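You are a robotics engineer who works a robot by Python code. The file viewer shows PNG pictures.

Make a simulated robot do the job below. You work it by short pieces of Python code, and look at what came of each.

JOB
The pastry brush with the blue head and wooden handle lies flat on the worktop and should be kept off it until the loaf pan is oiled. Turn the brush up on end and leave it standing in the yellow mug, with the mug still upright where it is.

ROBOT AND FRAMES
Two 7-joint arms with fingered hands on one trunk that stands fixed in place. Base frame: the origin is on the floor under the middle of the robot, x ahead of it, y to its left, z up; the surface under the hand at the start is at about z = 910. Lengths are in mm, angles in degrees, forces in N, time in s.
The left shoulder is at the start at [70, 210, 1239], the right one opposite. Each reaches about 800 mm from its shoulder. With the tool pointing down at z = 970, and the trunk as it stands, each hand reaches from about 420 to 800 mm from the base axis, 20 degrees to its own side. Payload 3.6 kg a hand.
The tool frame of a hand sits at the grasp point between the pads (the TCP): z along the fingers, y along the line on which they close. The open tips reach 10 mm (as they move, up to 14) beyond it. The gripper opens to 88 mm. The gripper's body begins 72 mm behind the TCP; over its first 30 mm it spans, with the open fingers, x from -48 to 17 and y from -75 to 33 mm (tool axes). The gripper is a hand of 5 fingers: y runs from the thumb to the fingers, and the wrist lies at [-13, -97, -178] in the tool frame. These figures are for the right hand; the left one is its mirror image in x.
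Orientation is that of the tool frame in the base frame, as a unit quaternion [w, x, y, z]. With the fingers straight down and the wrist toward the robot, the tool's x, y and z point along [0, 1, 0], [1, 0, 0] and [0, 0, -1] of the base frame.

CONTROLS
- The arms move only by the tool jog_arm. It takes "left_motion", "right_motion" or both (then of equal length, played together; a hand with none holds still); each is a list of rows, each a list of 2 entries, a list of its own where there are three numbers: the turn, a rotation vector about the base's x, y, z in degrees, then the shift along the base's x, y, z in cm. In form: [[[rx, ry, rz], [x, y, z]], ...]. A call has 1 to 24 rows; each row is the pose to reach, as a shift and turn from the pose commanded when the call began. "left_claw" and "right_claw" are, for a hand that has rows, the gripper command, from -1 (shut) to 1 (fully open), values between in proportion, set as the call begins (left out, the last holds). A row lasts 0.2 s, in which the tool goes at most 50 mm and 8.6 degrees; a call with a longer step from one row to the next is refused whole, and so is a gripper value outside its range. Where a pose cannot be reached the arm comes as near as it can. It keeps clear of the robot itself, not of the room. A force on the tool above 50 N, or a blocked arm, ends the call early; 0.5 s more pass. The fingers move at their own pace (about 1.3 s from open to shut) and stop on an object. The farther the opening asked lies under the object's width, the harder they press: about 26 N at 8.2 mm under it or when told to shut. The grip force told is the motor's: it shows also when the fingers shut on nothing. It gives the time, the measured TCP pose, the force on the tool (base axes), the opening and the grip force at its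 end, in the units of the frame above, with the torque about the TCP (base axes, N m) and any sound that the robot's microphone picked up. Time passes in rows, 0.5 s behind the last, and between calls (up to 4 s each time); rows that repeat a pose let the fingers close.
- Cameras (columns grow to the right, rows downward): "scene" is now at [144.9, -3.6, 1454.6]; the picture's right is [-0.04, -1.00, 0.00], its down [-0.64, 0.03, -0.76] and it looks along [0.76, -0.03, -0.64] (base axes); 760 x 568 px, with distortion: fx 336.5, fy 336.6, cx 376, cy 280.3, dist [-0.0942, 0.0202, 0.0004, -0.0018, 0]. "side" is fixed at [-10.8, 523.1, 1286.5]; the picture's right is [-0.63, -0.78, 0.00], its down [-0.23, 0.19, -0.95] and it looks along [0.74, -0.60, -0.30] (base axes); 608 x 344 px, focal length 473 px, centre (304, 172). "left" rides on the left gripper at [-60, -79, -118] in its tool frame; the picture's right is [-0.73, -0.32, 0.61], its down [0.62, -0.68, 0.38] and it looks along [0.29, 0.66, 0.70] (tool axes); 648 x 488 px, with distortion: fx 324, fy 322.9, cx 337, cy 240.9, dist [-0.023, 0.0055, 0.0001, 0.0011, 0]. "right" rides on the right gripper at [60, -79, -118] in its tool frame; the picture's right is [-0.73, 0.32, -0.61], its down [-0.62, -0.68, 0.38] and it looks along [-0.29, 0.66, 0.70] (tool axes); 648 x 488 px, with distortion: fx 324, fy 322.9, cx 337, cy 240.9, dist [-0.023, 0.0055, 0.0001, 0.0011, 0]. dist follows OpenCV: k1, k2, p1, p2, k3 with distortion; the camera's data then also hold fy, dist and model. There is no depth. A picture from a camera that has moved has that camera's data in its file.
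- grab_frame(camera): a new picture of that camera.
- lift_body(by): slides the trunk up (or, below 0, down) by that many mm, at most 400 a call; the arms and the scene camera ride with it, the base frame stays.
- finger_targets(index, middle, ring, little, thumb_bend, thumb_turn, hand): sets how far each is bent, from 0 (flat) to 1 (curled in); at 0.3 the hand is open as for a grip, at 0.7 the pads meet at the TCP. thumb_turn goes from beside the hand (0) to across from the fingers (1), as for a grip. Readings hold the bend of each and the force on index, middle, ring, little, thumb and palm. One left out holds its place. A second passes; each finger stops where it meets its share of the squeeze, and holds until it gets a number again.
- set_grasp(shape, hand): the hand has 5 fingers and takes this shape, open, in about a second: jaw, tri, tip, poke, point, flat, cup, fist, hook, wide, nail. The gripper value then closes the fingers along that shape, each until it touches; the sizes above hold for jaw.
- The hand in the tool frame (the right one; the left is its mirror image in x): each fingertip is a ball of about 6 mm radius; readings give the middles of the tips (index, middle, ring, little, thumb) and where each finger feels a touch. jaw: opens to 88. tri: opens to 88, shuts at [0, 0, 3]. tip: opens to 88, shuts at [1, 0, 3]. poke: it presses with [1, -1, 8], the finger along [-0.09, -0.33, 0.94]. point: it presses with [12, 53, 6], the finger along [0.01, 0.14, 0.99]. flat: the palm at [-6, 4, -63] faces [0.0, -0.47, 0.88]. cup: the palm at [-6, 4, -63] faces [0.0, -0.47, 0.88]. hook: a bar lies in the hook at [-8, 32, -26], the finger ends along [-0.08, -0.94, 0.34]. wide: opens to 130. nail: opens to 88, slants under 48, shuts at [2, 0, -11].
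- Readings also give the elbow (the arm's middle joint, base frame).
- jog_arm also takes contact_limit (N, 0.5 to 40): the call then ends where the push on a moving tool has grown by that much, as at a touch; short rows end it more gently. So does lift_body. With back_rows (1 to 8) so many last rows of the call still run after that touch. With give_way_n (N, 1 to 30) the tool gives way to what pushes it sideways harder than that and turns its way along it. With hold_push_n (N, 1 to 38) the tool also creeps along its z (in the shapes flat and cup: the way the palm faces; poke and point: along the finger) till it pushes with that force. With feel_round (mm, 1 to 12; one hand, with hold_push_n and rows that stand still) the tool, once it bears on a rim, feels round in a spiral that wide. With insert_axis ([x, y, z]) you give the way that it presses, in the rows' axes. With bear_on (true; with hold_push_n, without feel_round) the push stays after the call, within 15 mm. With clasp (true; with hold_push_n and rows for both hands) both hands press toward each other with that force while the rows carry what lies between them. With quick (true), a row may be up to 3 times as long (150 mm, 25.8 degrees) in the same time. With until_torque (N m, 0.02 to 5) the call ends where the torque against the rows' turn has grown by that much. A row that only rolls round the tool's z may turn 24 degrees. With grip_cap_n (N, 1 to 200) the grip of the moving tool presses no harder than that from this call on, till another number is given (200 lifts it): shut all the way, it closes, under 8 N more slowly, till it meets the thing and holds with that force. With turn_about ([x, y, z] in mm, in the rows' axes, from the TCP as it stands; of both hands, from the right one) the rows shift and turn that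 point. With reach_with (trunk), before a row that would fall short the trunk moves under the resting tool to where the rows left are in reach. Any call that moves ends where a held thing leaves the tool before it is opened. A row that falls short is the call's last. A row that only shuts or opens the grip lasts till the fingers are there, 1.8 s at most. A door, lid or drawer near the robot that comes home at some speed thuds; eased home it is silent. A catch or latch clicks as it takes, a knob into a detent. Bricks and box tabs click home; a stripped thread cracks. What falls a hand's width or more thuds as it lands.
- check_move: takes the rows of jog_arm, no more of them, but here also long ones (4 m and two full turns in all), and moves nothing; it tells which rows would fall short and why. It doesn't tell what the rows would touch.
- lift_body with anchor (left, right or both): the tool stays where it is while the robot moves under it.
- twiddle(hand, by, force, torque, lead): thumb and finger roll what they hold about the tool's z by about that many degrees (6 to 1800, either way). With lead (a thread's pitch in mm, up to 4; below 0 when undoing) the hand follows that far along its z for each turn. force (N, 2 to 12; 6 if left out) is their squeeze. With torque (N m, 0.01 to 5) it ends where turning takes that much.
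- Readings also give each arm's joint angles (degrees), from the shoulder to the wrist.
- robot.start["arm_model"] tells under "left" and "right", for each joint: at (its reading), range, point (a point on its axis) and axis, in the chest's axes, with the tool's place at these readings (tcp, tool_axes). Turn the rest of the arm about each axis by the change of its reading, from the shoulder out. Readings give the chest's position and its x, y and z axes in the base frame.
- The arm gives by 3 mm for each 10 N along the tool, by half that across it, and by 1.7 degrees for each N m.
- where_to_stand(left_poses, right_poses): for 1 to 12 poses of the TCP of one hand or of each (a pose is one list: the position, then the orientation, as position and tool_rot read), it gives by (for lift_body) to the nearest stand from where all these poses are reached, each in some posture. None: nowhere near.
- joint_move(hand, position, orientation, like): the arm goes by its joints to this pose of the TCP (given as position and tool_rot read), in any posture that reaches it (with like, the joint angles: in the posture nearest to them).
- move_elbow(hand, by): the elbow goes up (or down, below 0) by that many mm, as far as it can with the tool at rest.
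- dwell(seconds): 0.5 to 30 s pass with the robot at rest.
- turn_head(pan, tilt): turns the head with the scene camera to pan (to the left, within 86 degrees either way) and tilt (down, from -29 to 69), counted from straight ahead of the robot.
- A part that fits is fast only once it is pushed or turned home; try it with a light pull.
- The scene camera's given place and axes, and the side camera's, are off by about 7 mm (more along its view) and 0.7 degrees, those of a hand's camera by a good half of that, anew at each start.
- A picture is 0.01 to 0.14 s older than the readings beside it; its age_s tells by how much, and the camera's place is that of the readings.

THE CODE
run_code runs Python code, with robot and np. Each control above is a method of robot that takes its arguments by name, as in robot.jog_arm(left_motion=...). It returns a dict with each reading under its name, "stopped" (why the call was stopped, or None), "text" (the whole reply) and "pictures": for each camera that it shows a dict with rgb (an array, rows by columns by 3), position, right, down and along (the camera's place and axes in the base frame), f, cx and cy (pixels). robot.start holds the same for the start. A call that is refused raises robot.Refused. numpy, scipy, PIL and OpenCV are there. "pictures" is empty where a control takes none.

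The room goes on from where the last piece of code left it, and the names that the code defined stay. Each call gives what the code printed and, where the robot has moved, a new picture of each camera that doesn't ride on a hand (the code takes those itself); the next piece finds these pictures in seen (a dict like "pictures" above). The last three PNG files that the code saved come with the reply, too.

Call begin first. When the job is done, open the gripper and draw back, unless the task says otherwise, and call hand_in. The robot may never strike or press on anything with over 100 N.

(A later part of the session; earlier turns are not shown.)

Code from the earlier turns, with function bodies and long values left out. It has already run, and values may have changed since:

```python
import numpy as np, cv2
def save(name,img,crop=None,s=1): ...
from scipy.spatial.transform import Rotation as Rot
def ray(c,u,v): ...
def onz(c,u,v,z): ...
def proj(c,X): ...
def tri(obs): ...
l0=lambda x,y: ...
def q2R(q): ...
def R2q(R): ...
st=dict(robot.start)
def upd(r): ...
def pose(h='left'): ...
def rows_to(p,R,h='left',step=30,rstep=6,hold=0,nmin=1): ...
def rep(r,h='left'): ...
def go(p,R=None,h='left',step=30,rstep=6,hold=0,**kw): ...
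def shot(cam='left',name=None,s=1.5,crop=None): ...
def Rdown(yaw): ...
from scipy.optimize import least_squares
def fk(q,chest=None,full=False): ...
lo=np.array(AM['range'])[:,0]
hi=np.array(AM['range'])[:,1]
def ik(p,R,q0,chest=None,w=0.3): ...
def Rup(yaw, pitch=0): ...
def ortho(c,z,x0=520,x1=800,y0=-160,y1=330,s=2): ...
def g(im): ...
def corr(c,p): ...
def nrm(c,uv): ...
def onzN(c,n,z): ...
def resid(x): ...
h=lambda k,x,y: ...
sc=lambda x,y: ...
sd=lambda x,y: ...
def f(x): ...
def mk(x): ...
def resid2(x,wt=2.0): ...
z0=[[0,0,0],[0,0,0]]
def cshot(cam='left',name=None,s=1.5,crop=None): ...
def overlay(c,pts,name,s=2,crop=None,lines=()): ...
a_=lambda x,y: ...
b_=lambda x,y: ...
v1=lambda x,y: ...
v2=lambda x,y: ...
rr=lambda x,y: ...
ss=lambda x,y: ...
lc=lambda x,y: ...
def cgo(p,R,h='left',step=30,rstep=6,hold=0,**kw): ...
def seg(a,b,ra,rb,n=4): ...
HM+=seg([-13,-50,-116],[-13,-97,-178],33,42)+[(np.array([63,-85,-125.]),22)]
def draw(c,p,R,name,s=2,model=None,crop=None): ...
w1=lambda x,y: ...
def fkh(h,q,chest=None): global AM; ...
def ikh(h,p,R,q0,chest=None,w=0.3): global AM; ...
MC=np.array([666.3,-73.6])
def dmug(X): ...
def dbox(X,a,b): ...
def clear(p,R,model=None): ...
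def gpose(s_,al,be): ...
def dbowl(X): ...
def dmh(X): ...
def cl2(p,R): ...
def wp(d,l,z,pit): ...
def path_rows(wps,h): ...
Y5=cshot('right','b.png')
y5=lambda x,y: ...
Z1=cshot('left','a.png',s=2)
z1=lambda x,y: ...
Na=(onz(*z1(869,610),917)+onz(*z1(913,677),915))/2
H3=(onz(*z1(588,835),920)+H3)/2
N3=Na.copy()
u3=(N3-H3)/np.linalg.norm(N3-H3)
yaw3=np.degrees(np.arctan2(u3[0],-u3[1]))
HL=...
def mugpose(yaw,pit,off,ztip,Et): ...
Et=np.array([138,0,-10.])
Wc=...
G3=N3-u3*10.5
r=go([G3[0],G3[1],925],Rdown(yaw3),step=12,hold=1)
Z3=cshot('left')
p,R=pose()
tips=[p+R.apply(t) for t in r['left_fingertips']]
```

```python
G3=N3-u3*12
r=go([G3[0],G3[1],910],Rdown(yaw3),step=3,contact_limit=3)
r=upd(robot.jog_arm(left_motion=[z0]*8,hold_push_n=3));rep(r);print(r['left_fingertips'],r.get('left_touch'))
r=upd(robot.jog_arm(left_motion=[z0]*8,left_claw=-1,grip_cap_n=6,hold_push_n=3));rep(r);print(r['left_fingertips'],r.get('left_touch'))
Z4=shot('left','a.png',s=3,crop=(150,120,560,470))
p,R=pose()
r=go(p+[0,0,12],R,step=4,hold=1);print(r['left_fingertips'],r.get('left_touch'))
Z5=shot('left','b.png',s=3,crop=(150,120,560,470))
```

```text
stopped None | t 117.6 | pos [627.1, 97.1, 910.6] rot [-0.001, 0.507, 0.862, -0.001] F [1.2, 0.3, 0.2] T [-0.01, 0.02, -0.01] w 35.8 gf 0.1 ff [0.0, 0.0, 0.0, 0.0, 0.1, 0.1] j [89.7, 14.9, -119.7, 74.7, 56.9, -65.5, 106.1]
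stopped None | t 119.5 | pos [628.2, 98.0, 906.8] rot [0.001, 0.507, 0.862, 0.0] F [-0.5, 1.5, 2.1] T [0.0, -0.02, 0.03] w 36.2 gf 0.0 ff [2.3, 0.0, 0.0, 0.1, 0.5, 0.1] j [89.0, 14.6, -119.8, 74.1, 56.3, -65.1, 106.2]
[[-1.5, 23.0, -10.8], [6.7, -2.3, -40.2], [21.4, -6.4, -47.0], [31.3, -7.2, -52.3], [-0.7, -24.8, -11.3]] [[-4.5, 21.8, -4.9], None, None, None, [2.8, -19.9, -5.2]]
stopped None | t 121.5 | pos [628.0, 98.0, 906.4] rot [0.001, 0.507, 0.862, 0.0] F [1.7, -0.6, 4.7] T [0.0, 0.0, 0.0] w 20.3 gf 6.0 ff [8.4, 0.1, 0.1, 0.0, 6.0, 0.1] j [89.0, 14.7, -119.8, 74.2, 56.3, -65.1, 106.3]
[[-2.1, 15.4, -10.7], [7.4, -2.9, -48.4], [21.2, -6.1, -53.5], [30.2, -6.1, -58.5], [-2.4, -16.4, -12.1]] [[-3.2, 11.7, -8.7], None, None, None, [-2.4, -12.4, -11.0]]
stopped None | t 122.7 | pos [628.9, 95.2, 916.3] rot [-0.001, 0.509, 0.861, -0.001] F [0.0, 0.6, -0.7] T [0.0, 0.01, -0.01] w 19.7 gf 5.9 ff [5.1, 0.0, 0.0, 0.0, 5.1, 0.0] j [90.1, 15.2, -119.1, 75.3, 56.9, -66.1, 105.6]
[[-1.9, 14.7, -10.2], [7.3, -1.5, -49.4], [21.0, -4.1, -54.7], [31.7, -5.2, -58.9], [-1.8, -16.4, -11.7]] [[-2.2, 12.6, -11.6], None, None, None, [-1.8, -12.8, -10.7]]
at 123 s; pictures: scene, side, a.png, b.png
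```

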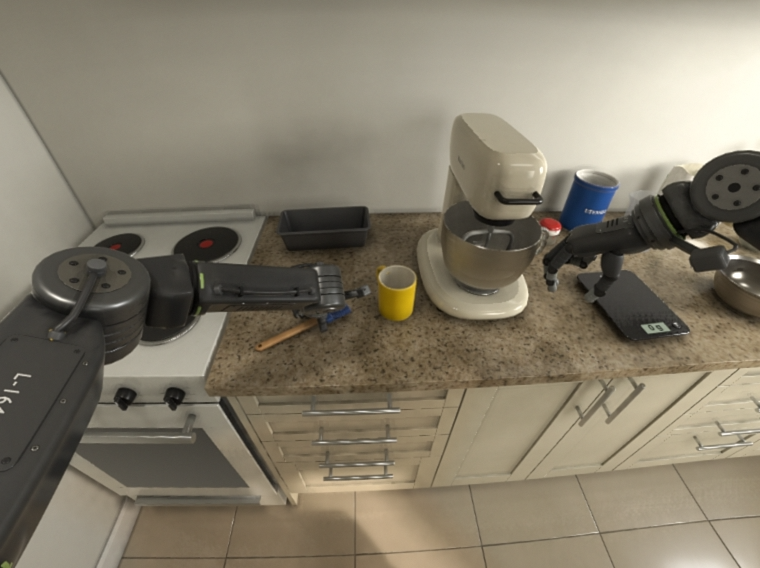

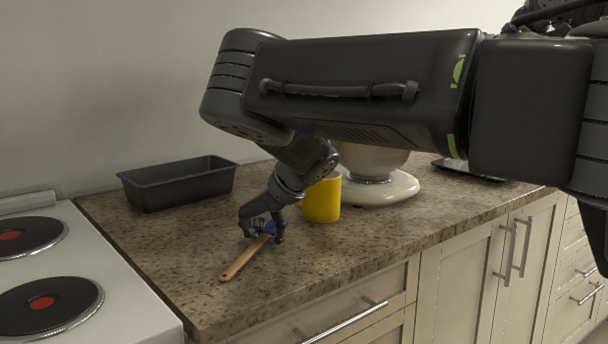

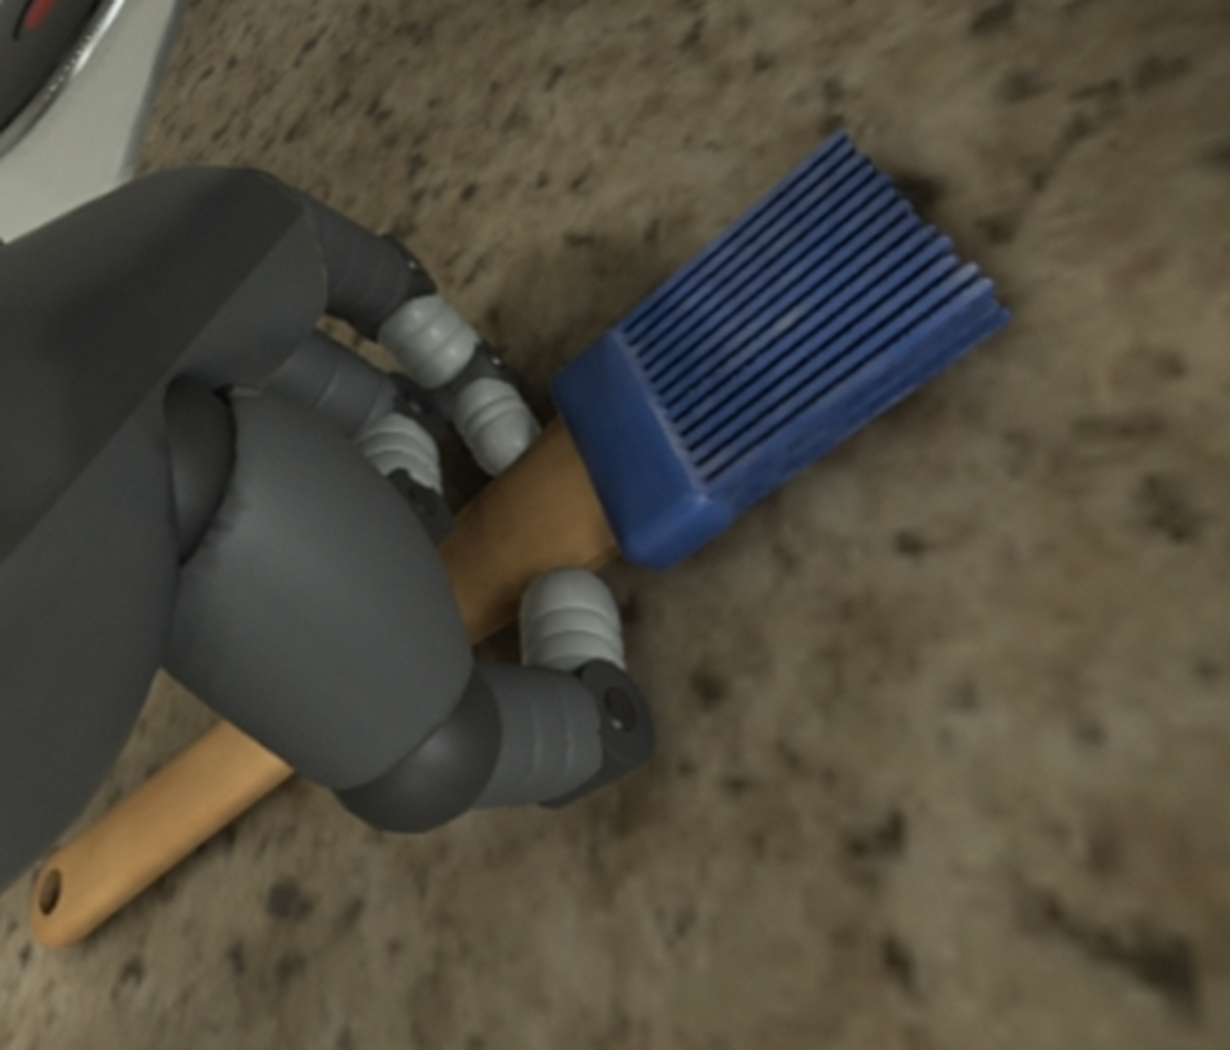

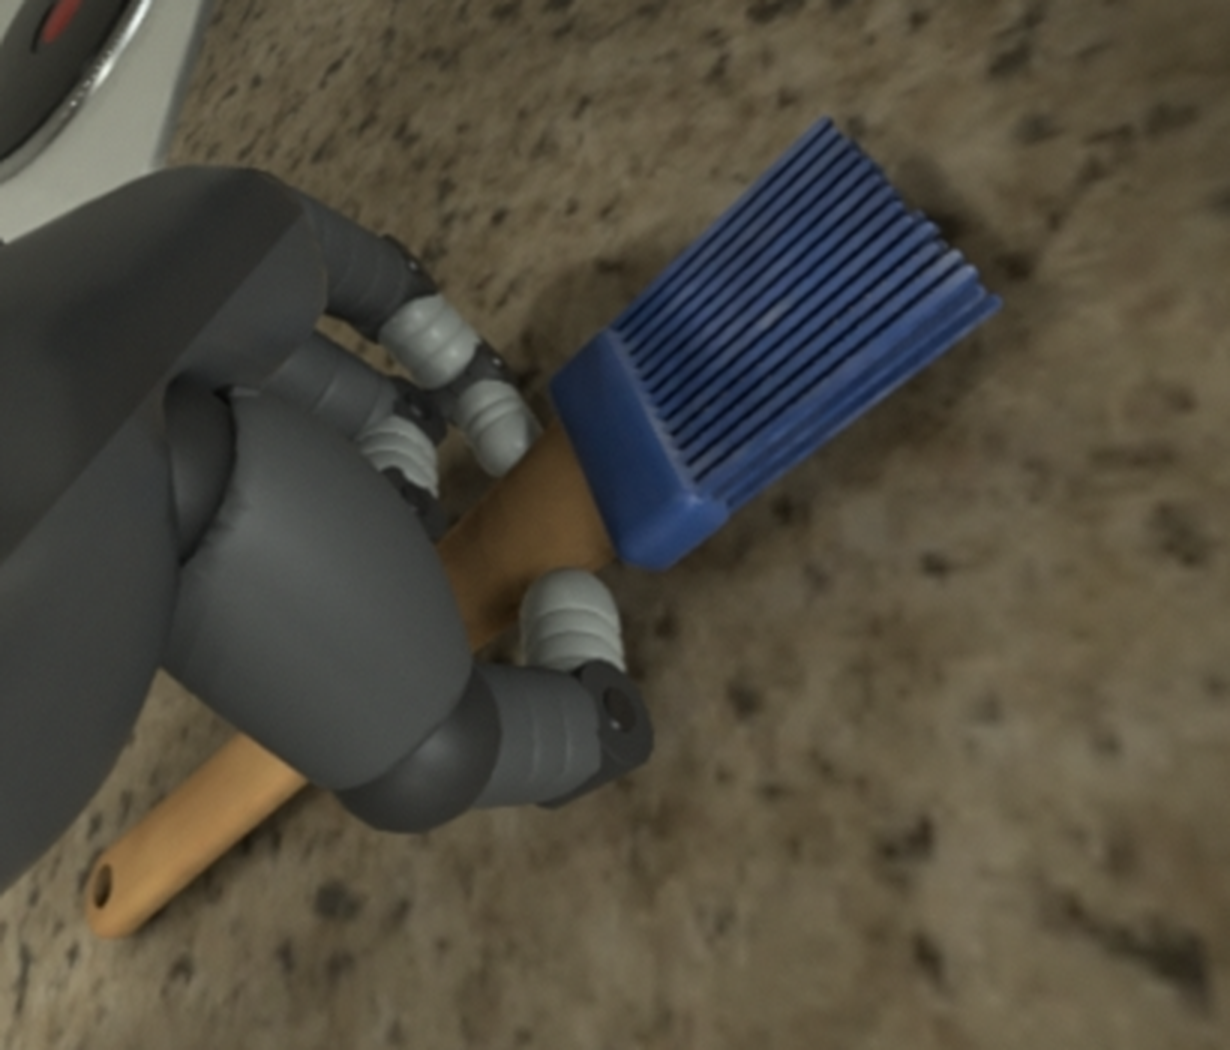

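```python
ims=[Z5['rgb']]
for i in range(3):
    r=upd(robot.dwell(seconds=6));rep(r);print(r['left_fingertips'][0],r['left_fingertips'][4],r.get('left_touch'))
    ims.append(shot('left')['rgb'])
cr_=[cv2.resize(np.asarray(a)[150:360,280:500],None,fx=3,fy=3,interpolation=cv2.INTER_CUBIC) for a in ims]
save('a.png',np.vstack([np.hstack(cr_[:2]),np.hstack(cr_[2:])]))
```

```text
stopped None | t 128.7 | pos [628.9, 95.3, 916.2] rot [-0.001, 0.509, 0.861, -0.001] F [-0.4, 0.0, -0.6] T [-0.03, -0.01, -0.01] w 19.1 gf 5.9 ff [5.6, 0.0, 0.0, 0.0, 5.5, 0.1] j [90.1, 15.3, -119.1, 75.3, 56.9, -66.1, 105.6]
[-1.9, 14.7, -10.2] [-1.7, -16.6, -11.2] [[-2.7, 10.9, -9.9], None, None, None, [-3.2, -12.7, -10.3]]
stopped None | t 134.7 | pos [628.9, 95.3, 916.2] rot [-0.001, 0.509, 0.861, -0.001] F [0.3, -0.4, 0.2] T [-0.02, -0.01, 0.0] w 19.3 gf 5.6 ff [5.8, 0.0, 0.0, 0.1, 5.8, 0.0] j [90.1, 15.3, -119.1, 75.3, 56.9, -66.1, 105.6]
[-2.1, 14.5, -11.6] [-1.9, -18.5, -10.4] [[-1.9, 11.0, -11.1], None, None, None, [-2.1, -13.0, -11.2]]
stopped None | t 140.7 | pos [628.9, 95.3, 916.2] rot [-0.001, 0.509, 0.861, -0.001] F [0.3, 0.1, -0.5] T [-0.05, 0.0, 0.0] w 19.5 gf 5.6 ff [6.2, 0.0, 0.0, 0.1, 6.1, 0.1] j [90.1, 15.3, -119.1, 75.3, 56.9, -66.1, 105.6]
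[-2.1, 14.5, -11.6] [-3.0, -17.1, -11.9] [[-3.2, 12.3, -10.7], None, None, None, [-1.5, -13.3, -10.8]]
at 141 s; pictures: scene, side, a.png
```

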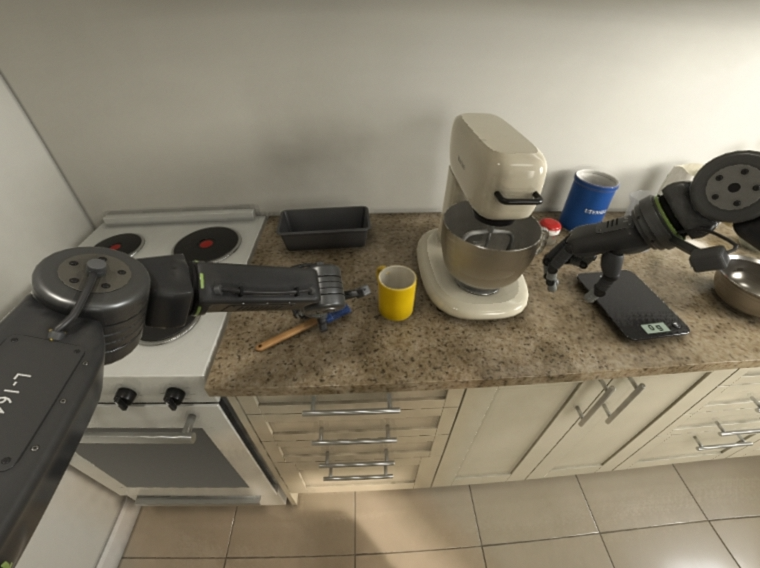

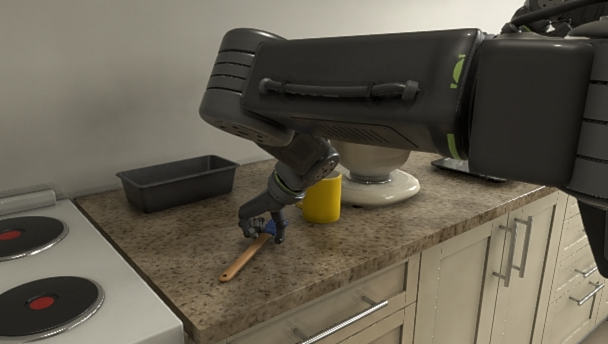

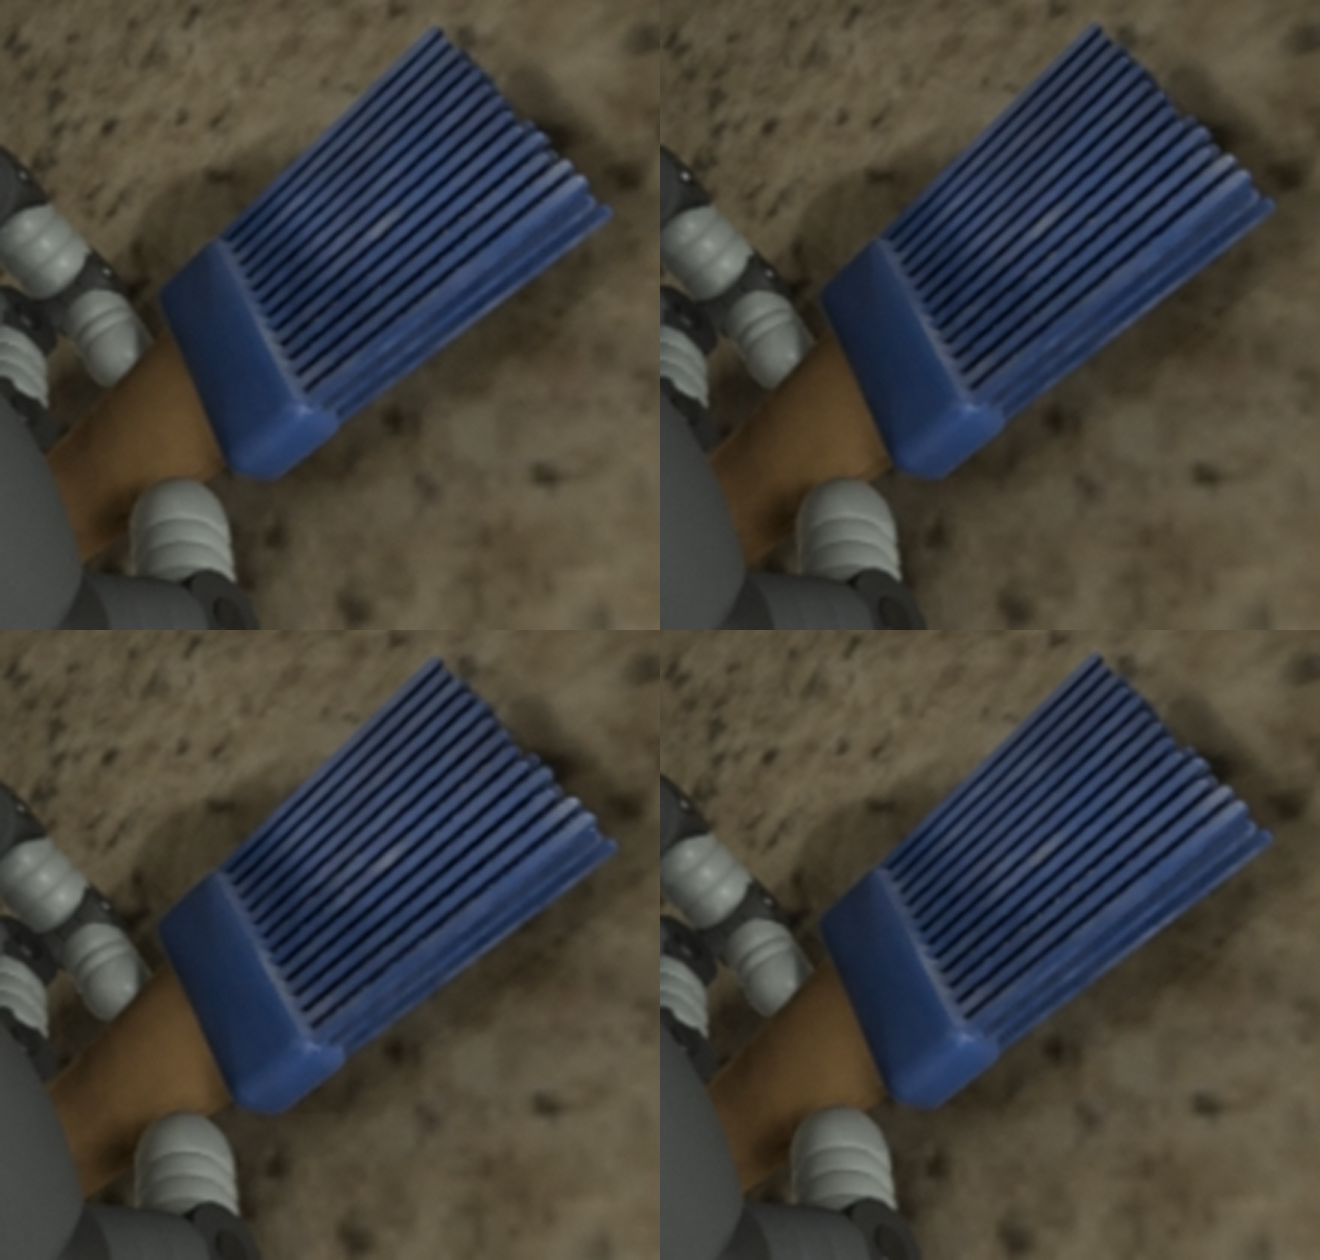

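```python
p,R=pose();pinch_t=np.array([-2,-1,-11.])
pin=p+R.apply(pinch_t);E3=H3-8*u3;print(pin,E3,np.linalg.norm(pin-E3),r['left_elbow'])
piv=H3.copy();piv[2]=914.5;piv=piv-u3*3
ax=np.cross(u3,[0,0,1.])
def arc(a):
    Q=Rot.from_rotvec(ax*np.radians(a));return piv+Q.apply(p-piv),Q*R
Wa=[arc(a) for a in (15,30,45,60,72)]
Wb=[([600,130,1120],Rup(-50,18)),([660,10,1165],Rup(-42,18)),([690,-90,1165],Rup(-38,18)),([695,-93,1045],Rup(-38,20)),([712,-106,1030],Rup(-38,28))]
def ik_el(p,R,q0,ez,chest):
    def f(q):
        a,b,pts=fk(q,chest,True);return np.r_[a-p,(b*R.inv()).as_rotvec(degrees=True)*3,(pts[3][2]-ez)*.1]
    s=least_squares(f,np.clip(q0,lo+1,hi-1),bounds=(lo,hi));return s.x,np.linalg.norm(s.fun[:6])
ch=np.array(st['chest position'])
for ez in (1230,1160,1100):
    q=np.array(st['left_joint angles']);print(ez)
    for w in [(p,R)]+Wa+Wb:
        q,e=ik_el(np.array(w[0],float),w[1],q,ez,ch);print('  ',np.array(w[0]),q,round(e,1))
print(robot.check_move(left_motion=path_rows(Wa+Wb,'left'))['text'])
```

```text
[629.   93.1 927.2] [562.2 214.8 915. ] 139.36390684216687 [371.9, 264.3, 1227.3]
1230
   [628.9  95.3 916.2] [  90.4   14.2 -120.2   73.5   58.5  -64.8  104.9] 0.0
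   [626.5  99.6 950.3] [  89.7   26.9 -112.3   87.3   47.4  -60.3  114. ] 0.0
   [619.9 111.5 981.9] [  89.3   38.1 -109.6   98.    37.2  -52.   125. ] 0.0
   [ 609.6  130.1 1008.9] [  89.4   48.1 -110.7  105.7   22.9  -41.5  141. ] 0.0
   [ 596.2  154.2 1029.5] [  89.9   56.4 -115.5  110.    -2.8  -32.4  168.9] 0.0
   [ 583.8  176.3 1040.4] [ 61.3  64.2 -84.8 110.9 -16.  -25.1 172. ] 1.6
   [ 600  130 1120] [  86.2   55.4 -100.8  118.9    0.7  -51.6  172. ] 0.2
   [ 660   10 1165] [ 87.8  27.3 -93.4 100.4  11.  -69.3 167.9] 0.0
   [ 690  -90 1165] [ 88.    5.2 -93.6  77.2  12.6 -72.  168.8] 0.0
   [ 695  -93 1045] [ 74.2   1.5 -94.6  67.    0.4 -66.1 172. ] 1.7
   [ 712 -106 1030] [  83.1   -6.5 -109.3   54.9   20.2  -59.6  172. ] 0.8
1160
   [628.9  95.3 916.2] [ 74.3  18.8 -92.9  73.5  40.1 -77.7  93.3] 0.0
   [626.5  99.6 950.3] [ 72.6  29.5 -87.3  87.3  36.6 -71.1 101. ] 0.0
   [619.9 111.5 981.9] [ 70.3  39.8 -83.8  98.   32.8 -61.  109.6] 0.0
   [ 609.6  130.1 1008.9] [ 66.8  49.8 -81.5 105.7  26.1 -48.1 120.9] 0.0
   [ 596.2  154.2 1029.5] [ 61.8  58.5 -80.2 110.   11.4 -33.6 139.6] 0.0
   [ 583.8  176.3 1040.4] [ 57.1  63.9 -80.  110.8 -15.4 -24.5 169.7] 0.0
   [ 600  130 1120] [ 63.1  54.7 -73.4 118.9   4.  -52.2 154.6] 0.0
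   [ 660   10 1165] [ 71.7  25.6 -73.3 100.4   4.4 -71.3 151.9] 0.0
   [ 690  -90 1165] [ 72.8   3.3 -72.4  77.3  -1.9 -73.5 152.1] 0.0
   [ 695  -93 1045] [ 73.4   1.6 -93.8  66.9  -0.8 -66.1 172. ] 0.2
   [ 712 -106 1030] [ 74.5  -4.8 -93.   54.9   7.8 -61.8 162.3] 0.0
1100
   [628.9  95.3 916.2] [ 68.1  18.7 -82.8  73.6  33.1 -81.   88.3] 1.0
   [626.5  99.6 950.3] [ 57.8  26.3 -65.4  87.3  25.6 -78.4  88.4] 0.0
   [619.9 111.5 981.9] [ 54.3  35.9 -61.7  98.   27.1 -68.   96.3] 0.0
   [ 609.6  130.1 1008.9] [ 48.6  45.1 -57.5 105.8  26.3 -54.2 105.1] 0.0
   [ 596.2  154.2 1029.5] [ 40.3  53.2 -52.4 110.   21.  -37.5 116.9] 0.0
   [ 583.8  176.3 1040.4] [ 32.2  57.9 -48.2 110.8   7.4 -23.5 135. ] 0.0
   [ 600  130 1120] [ 44.8  48.6 -50.6 118.9   6.9 -53.4 137.8] 0.0
   [ 660   10 1165] [ 58.2  19.6 -55.8 100.4  -2.2 -71.6 136.6] 0.0
   [ 690  -90 1165] [ 58.7  -4.2 -51.4  77.3 -17.  -70.7 134.7] 0.0
   [ 695  -93 1045] [ 60.8   0.1 -73.5  66.9 -14.4 -64.3 157.5] 0.0
   [ 712 -106 1030] [ 59.2  -8.  -63.2  54.9 -14.3 -60.9 143.7] 0.0
every row is in reach
left fingertips at the last pose, as now bent (base frame): [[713.0, -87.0, 1036.0], [673.0, -78.0, 1046.0], [662.0, -72.0, 1036.0], [655.0, -68.0, 1029.0], [693.0, -112.0, 1037.0]]
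at 141 s; pictures: scene, side
```

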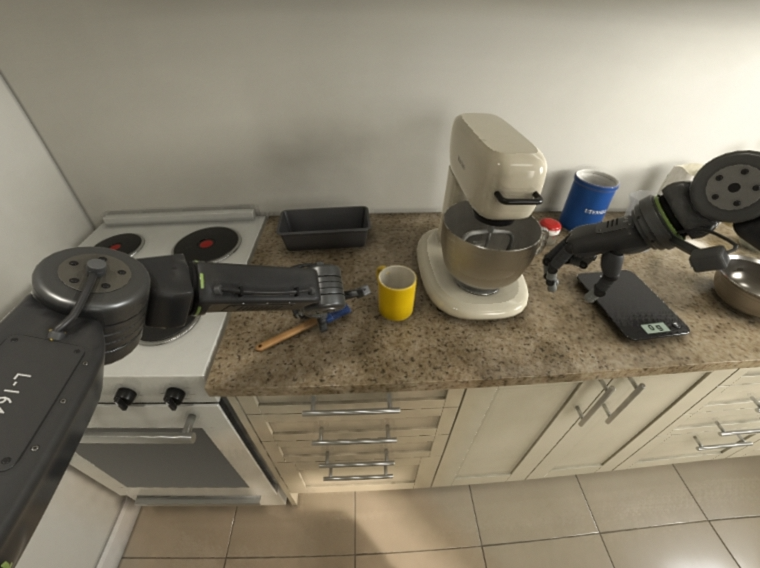

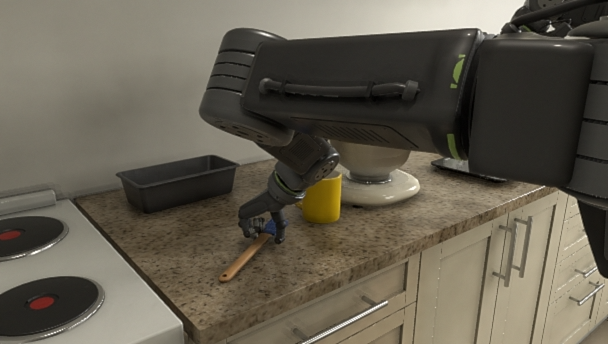

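```python
def tile(ims,name):
    cr_=[cv2.resize(np.asarray(a)[140:460,160:520],None,fx=2,fy=2,interpolation=cv2.INTER_CUBIC) for a in ims]
    while len(cr_)<4: cr_.append(cr_[0]*0)
    save(name,np.vstack([np.hstack(cr_[:2]),np.hstack(cr_[2:4])]))
def held(r): return r['left_grip_force']>3 and r['left_gripper_width']>17.5
ims=[shot('left')['rgb']]
for by in (-25,-25):
    r=upd(robot.move_elbow(hand='left',by=by));rep(r);print(r['left_elbow'])
    assert held(r)
ims.append(shot('left')['rgb'])
r=upd(robot.jog_arm(left_motion=path_rows([arc(a) for a in (1,3,6,9,12,15,17,18)],'left')));rep(r);print(r['left_elbow'])
ims.append(shot('left')['rgb'])
for by in (-25,-25):
    if not held(r): break
    r=upd(robot.move_elbow(hand='left',by=by));rep(r);print(r['left_elbow'])
ims.append(shot('left')['rgb']);tile(ims,'a.png')
```

```text
stopped None | t 141.7 | pos [628.6, 95.4, 916.0] rot [0.0, 0.509, 0.861, 0.0] F [-0.6, -0.3, -0.6] T [-0.02, -0.01, -0.02] w 19.5 gf 5.9 ff [6.1, 0.1, 0.0, 0.0, 6.1, 0.0] j [84.7, 17.7, -109.7, 75.5, 50.8, -71.1, 101.8]
[367.4, 276.3, 1202.0]
stopped None | t 142.7 | pos [628.4, 95.5, 915.8] rot [-0.001, 0.509, 0.861, -0.001] F [-0.7, 0.4, 0.0] T [0.0, 0.0, 0.02] w 19.5 gf 6.3 ff [6.1, 0.0, 0.1, 0.0, 6.1, 0.1] j [78.6, 19.4, -99.3, 75.7, 44.3, -76.1, 97.1]
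[360.0, 285.0, 1173.2]
stopped None | t 144.9 | pos [624.6, 101.5, 957.6] rot [0.136, 0.501, 0.851, -0.079] F [-0.4, 0.2, -0.8] T [0.0, 0.01, -0.03] w 19.5 gf 5.9 ff [6.1, 0.1, 0.0, 0.0, 6.1, 0.0] j [80.0, 31.8, -97.1, 91.0, 39.8, -66.0, 109.2]
[337.9, 346.1, 1188.9]
stopped None | t 145.6 | pos [624.7, 101.9, 957.5] rot [0.135, 0.501, 0.851, -0.08] F [-0.3, -0.3, -0.8] T [0.01, 0.03, -0.02] w 19.5 gf 5.9 ff [6.1, 0.0, 0.1, 0.0, 6.1, 0.0] j [76.4, 32.2, -91.3, 91.3, 38.1, -68.7, 105.8]
[337.7, 347.4, 1171.2]
stopped None | t 146.5 | pos [624.6, 101.8, 957.4] rot [0.135, 0.501, 0.851, -0.08] F [0.8, 0.0, -0.3] T [-0.01, 0.01, -0.01] w 19.5 gf 5.6 ff [6.0, 0.1, 0.0, 0.1, 6.1, 0.0] j [68.5, 31.6, -80.7, 91.0, 33.5, -72.4, 100.1]
[330.9, 347.4, 1141.7]
at 146 s; pictures: scene, side, a.png
```

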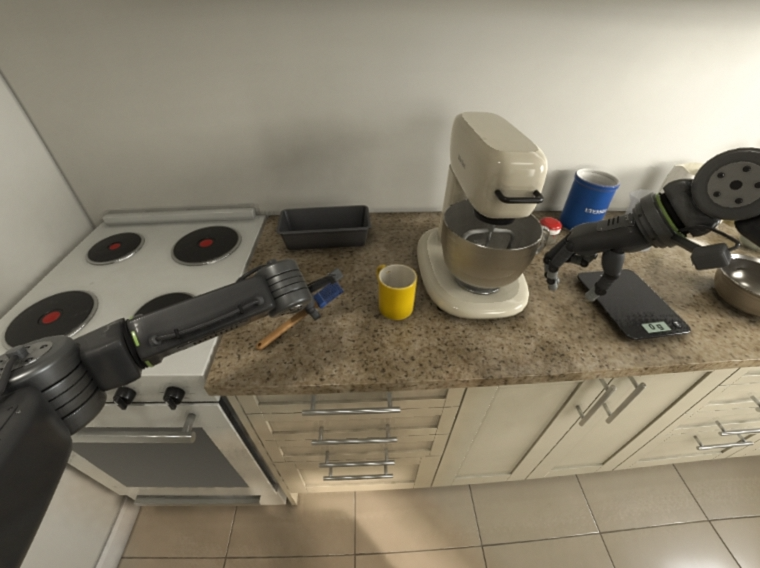

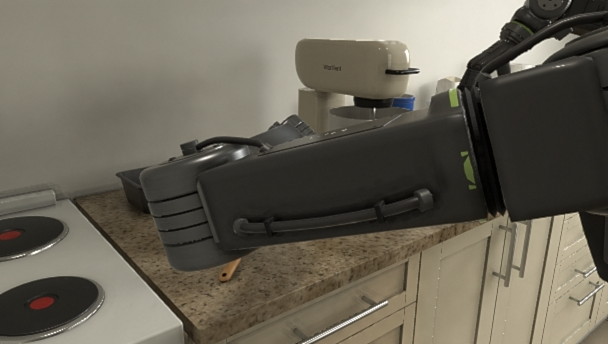

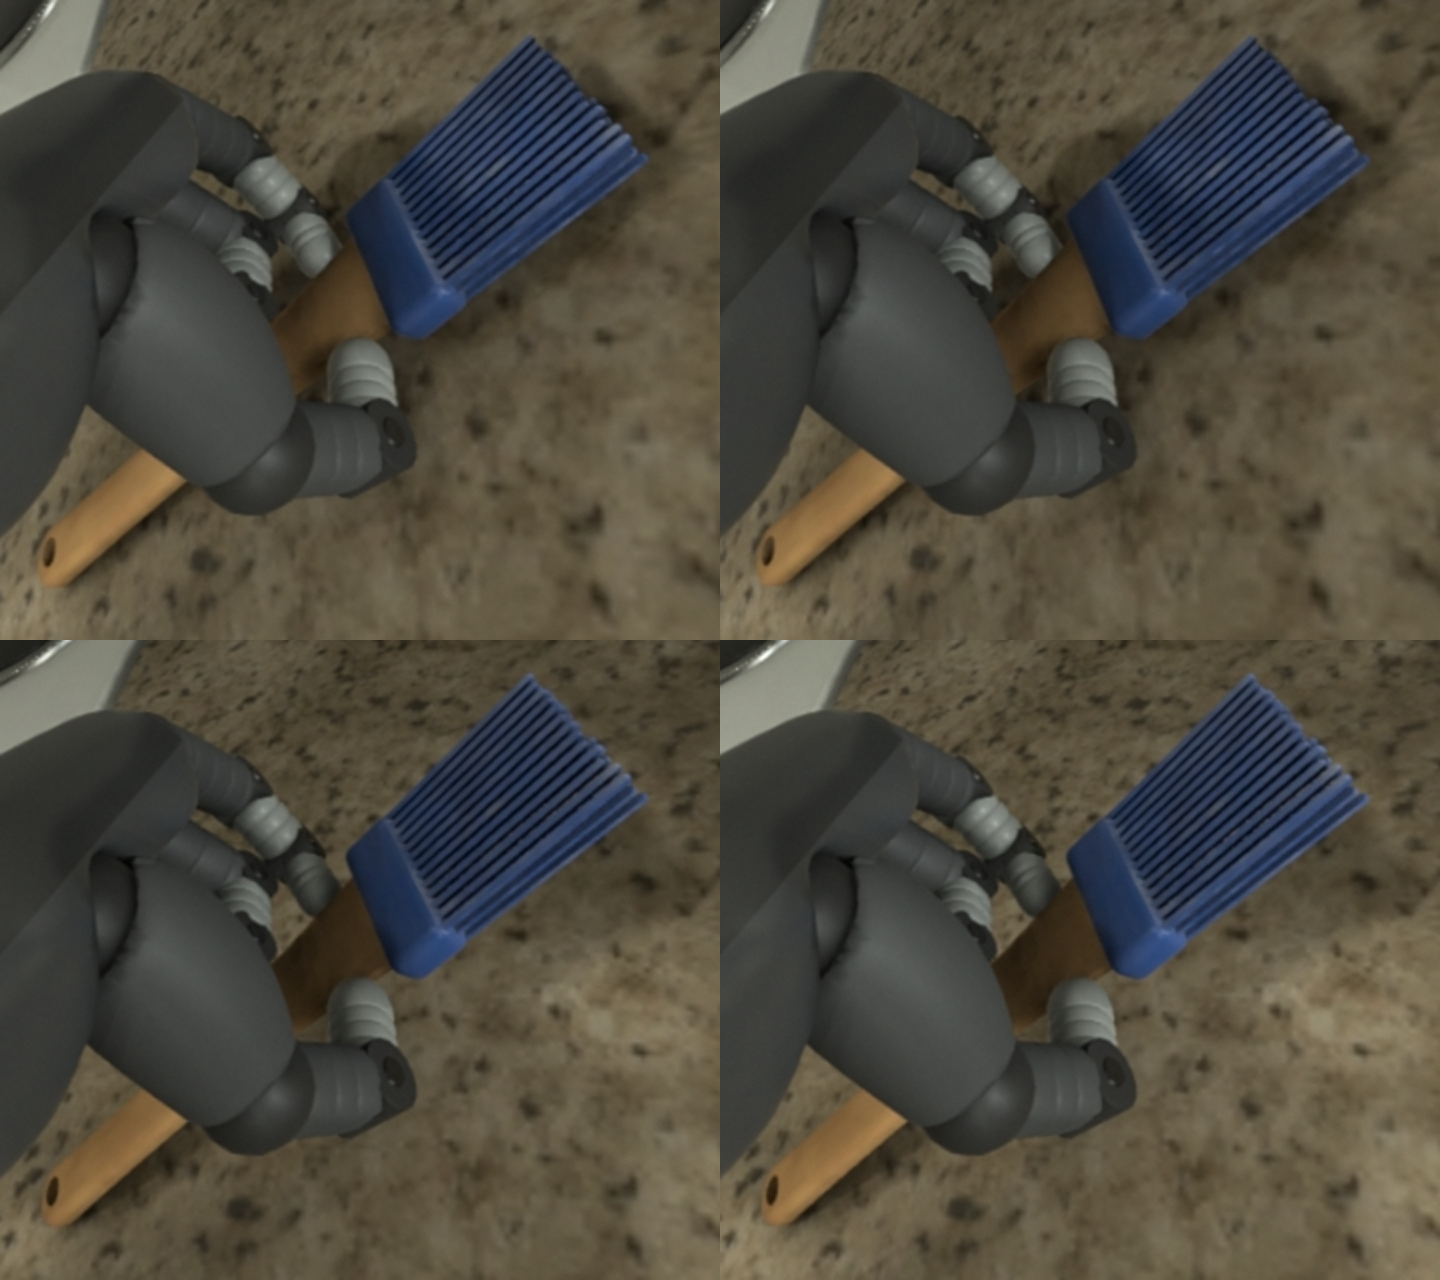

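```python
def arc2(a):
    q,Q=arc(a);return q+[0,0,6*np.sin(np.radians(a-18))/np.sin(np.radians(54))],Q
ims=[]
r=upd(robot.jog_arm(left_motion=path_rows([arc2(a) for a in (19,21,24,27,30,33,35,36)],'left')));rep(r);print(r['left_elbow'])
ims.append(shot('left')['rgb']);assert held(r)
for by in (-25,-20):
    r=upd(robot.move_elbow(hand='left',by=by));rep(r);print(r['left_elbow']);assert held(r)
r=upd(robot.jog_arm(left_motion=path_rows([arc2(a) for a in (37,39,42,45,48,51,54,57,60,63,66,69,71,72)],'left')));rep(r);print(r['left_elbow'])
U1=cshot('left');ims.append(U1['rgb']);tile(ims,'a.png');U2=cshot('right','b.png');U3=cshot('scene');U4=cshot('side')
```

```text
stopped None | t 148.5 | pos [616.1, 120.9, 995.4] rot [0.266, 0.483, 0.819, -0.157] F [0.6, 0.3, 0.4] T [0.0, -0.01, -0.04] w 19.5 gf 6.5 ff [6.1, 0.0, 0.0, 0.1, 6.1, 0.0] j [62.8, 43.5, -73.6, 102.7, 29.8, -59.8, 108.5]
[287.2, 399.6, 1138.7]
stopped None | t 149.4 | pos [616.3, 120.9, 995.2] rot [0.266, 0.483, 0.819, -0.157] F [0.2, -0.9, -0.5] T [0.05, -0.01, 0.03] w 19.5 gf 5.9 ff [5.6, 0.0, 0.0, 0.0, 5.7, 0.1] j [55.5, 41.3, -63.6, 102.7, 28.3, -62.8, 102.2]
[282.4, 390.5, 1105.7]
stopped None | t 150.1 | pos [616.4, 120.6, 995.4] rot [0.266, 0.483, 0.819, -0.157] F [0.1, 0.7, -0.5] T [-0.02, 0.0, -0.02] w 19.5 gf 6.1 ff [5.5, 0.0, 0.0, 0.0, 5.5, 0.0] j [50.6, 39.1, -56.7, 102.7, 26.9, -65.0, 97.8]
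[278.1, 384.1, 1090.6]
stopped None | t 153.6 | pos [584.2, 175.2, 1047.3] rot [0.506, 0.413, 0.696, -0.297] F [-0.2, 0.2, -0.1] T [0.01, -0.02, -0.01] w 19.6 gf 5.8 ff [5.2, 0.0, 0.1, 0.0, 5.4, 0.0] j [24.3, 53.1, -35.4, 112.6, 19.4, -27.1, 117.1]
[173.1, 446.7, 1068.2]
at 154 s; pictures: scene, side, a.png, b.png
```

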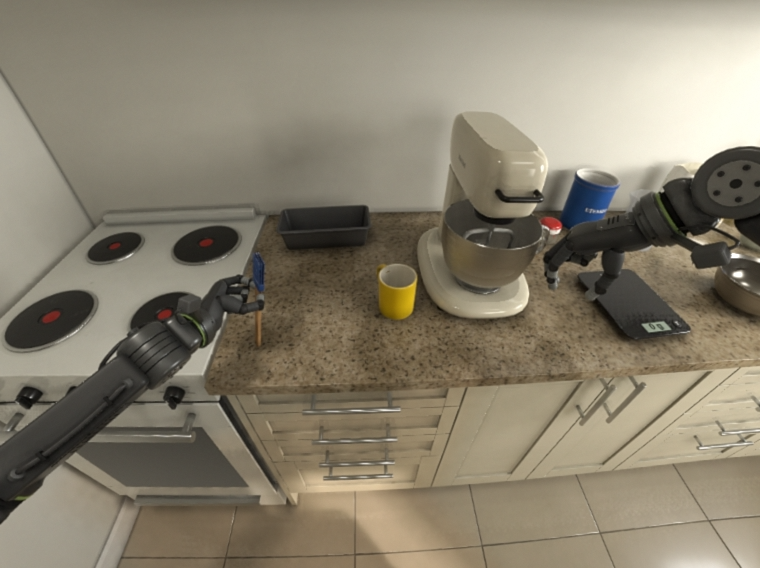

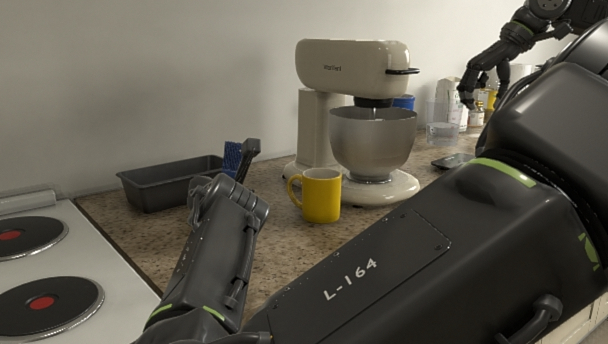

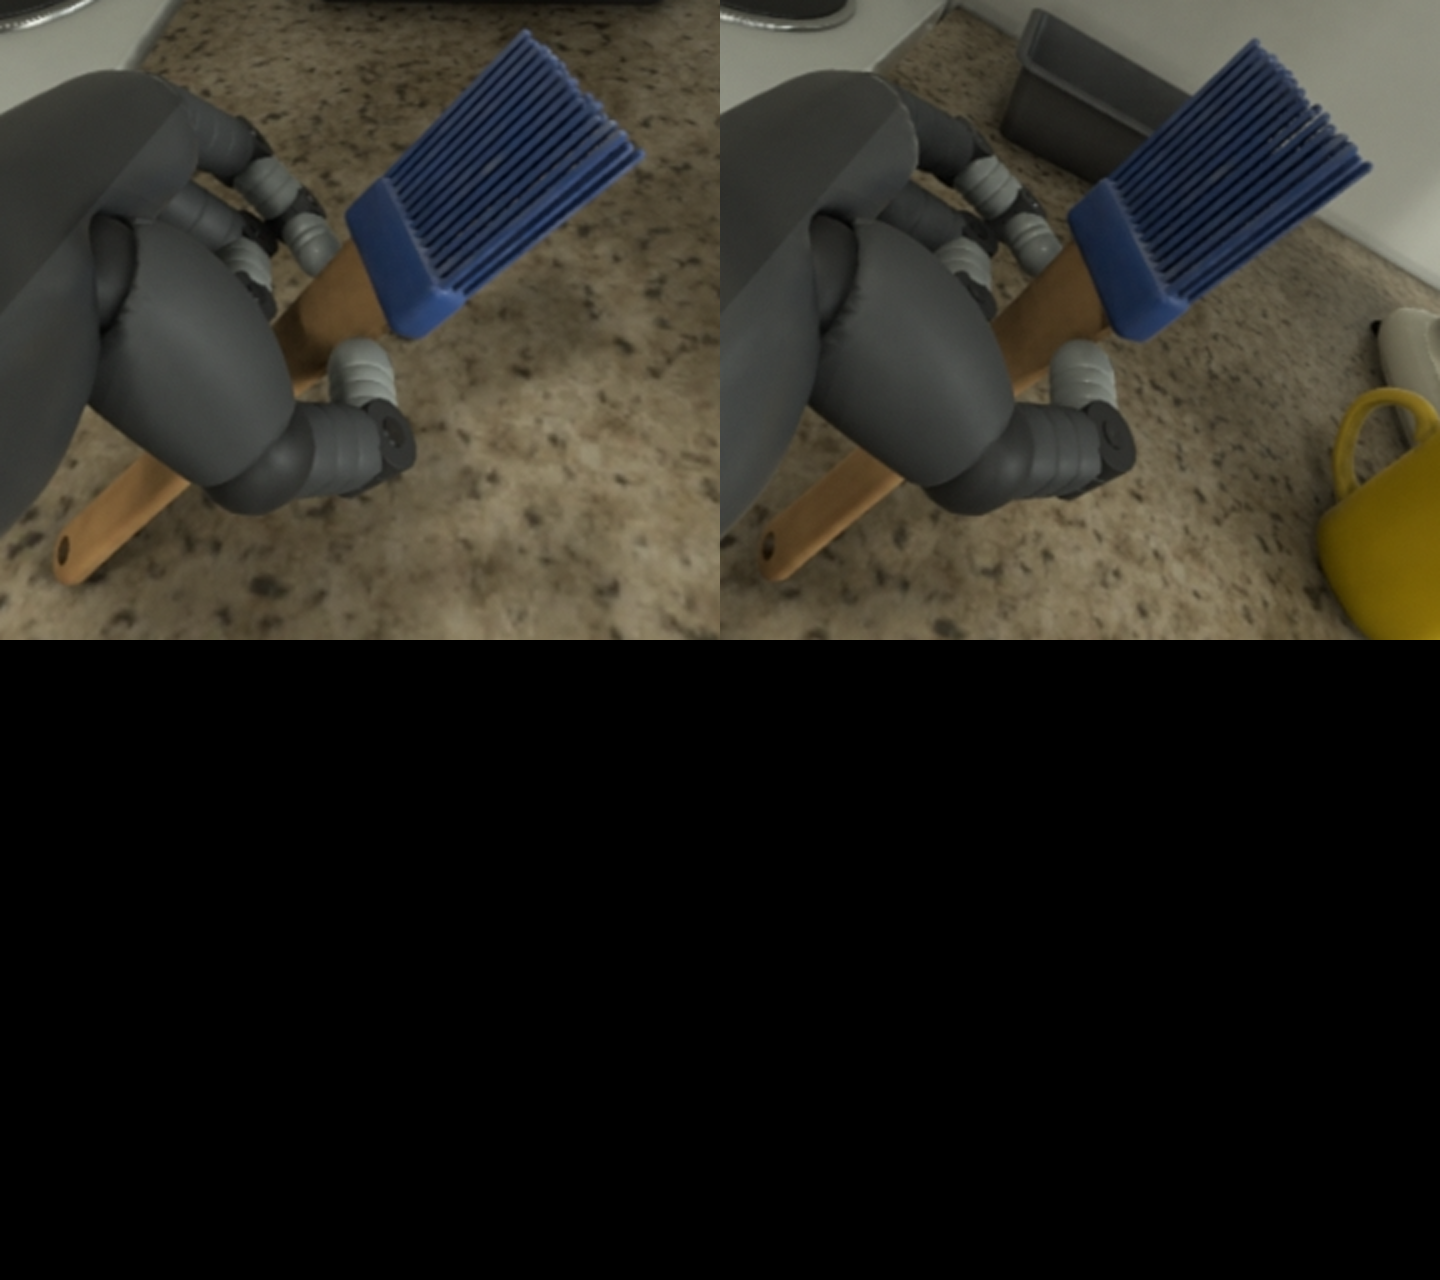

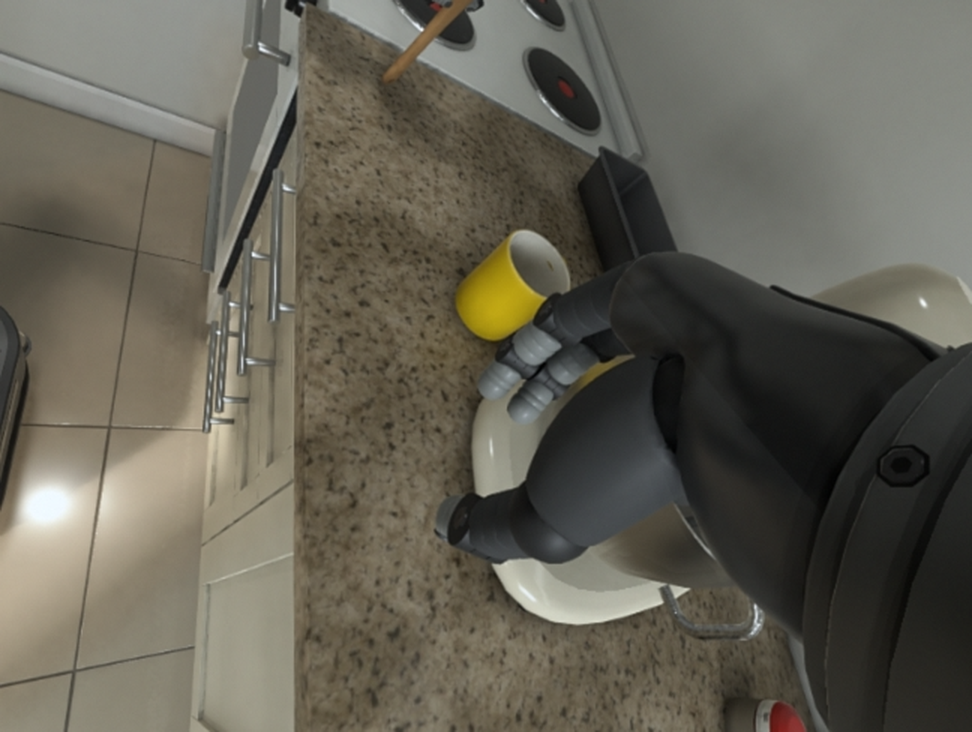

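```python
def tip_from(U1,U2,U3,guess):
    ims=[]
    for k in (U1,U2,U3):
        u=proj(k,guess)[0];x0,y0=int(u[0])-20,int(u[1])-20
        im=cv2.resize(np.asarray(k['rgb'])[max(y0,0):y0+40,x0:x0+40],(320,320),interpolation=cv2.INTER_CUBIC)
        cv2.circle(im,(int((u[0]-x0+.5)*8),int((u[1]-y0+.5)*8)),2,(0,255,0),-1);ims.append(im)
    return np.hstack(ims)
p,R=pose()
X,e=tri([(U1,160+(772-720)/2,140+578/2),(U2,386/1.5,81/1.5),(U3,258.5,346)]);print(X,e,R.inv().apply(X-p))
Et=R.inv().apply(X-p)
save('a.png',tip_from(U1,U2,U3,X))
def smooth(pa,Ra,pb,Rb,n):
    rv=(Rb*Ra.inv()).as_rotvec();out=[]
    for i in range(1,n+1):
        t=i/n;t=t*t*(3-2*t);out.append((pa+(np.array(pb)-pa)*t,Rot.from_rotvec(rv*t)*Ra))
    return out
def sgo(pb,Rb,n,**kw):
    pa,Ra=pose();rows=path_rows(smooth(pa,Ra,pb,Rb,n),'left')
    t=robot.check_move(left_motion=rows)['text']
    assert t.startswith('every row is in reach'),t
    r=upd(robot.jog_arm(left_motion=rows,**kw));rep(r);return r
Rc=Rup(-42,18)
r=sgo(np.array([625,60,930.])-Rc.apply(Et),Rc,16);print(r['left_elbow'])
U1=cshot('left','b.png');U2=cshot('right');U3=cshot('scene');p,R=pose()
save('c.png',tip_from(U1,U2,U3,p+R.apply(Et)))
```

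```text
[563.4 207.3 919.4] [0.6, 0.6, 1.0] [133.4  -3.3   3.5]
stopped None | t 157.1 | pos [655.8, 36.3, 1056.9] rot [0.548, 0.289, 0.756, -0.212] F [0.6, -0.7, -0.5] T [0.0, 0.02, 0.01] w 19.7 gf 5.9 ff [5.6, 0.1, 0.0, 0.0, 5.7, 0.0] j [32.9, 13.2, -38.4, 99.1, -17.0, -56.4, 124.3]
[254.0, 264.9, 997.2]
at 157 s; pictures: scene, side, a.png, b.png, c.png
```

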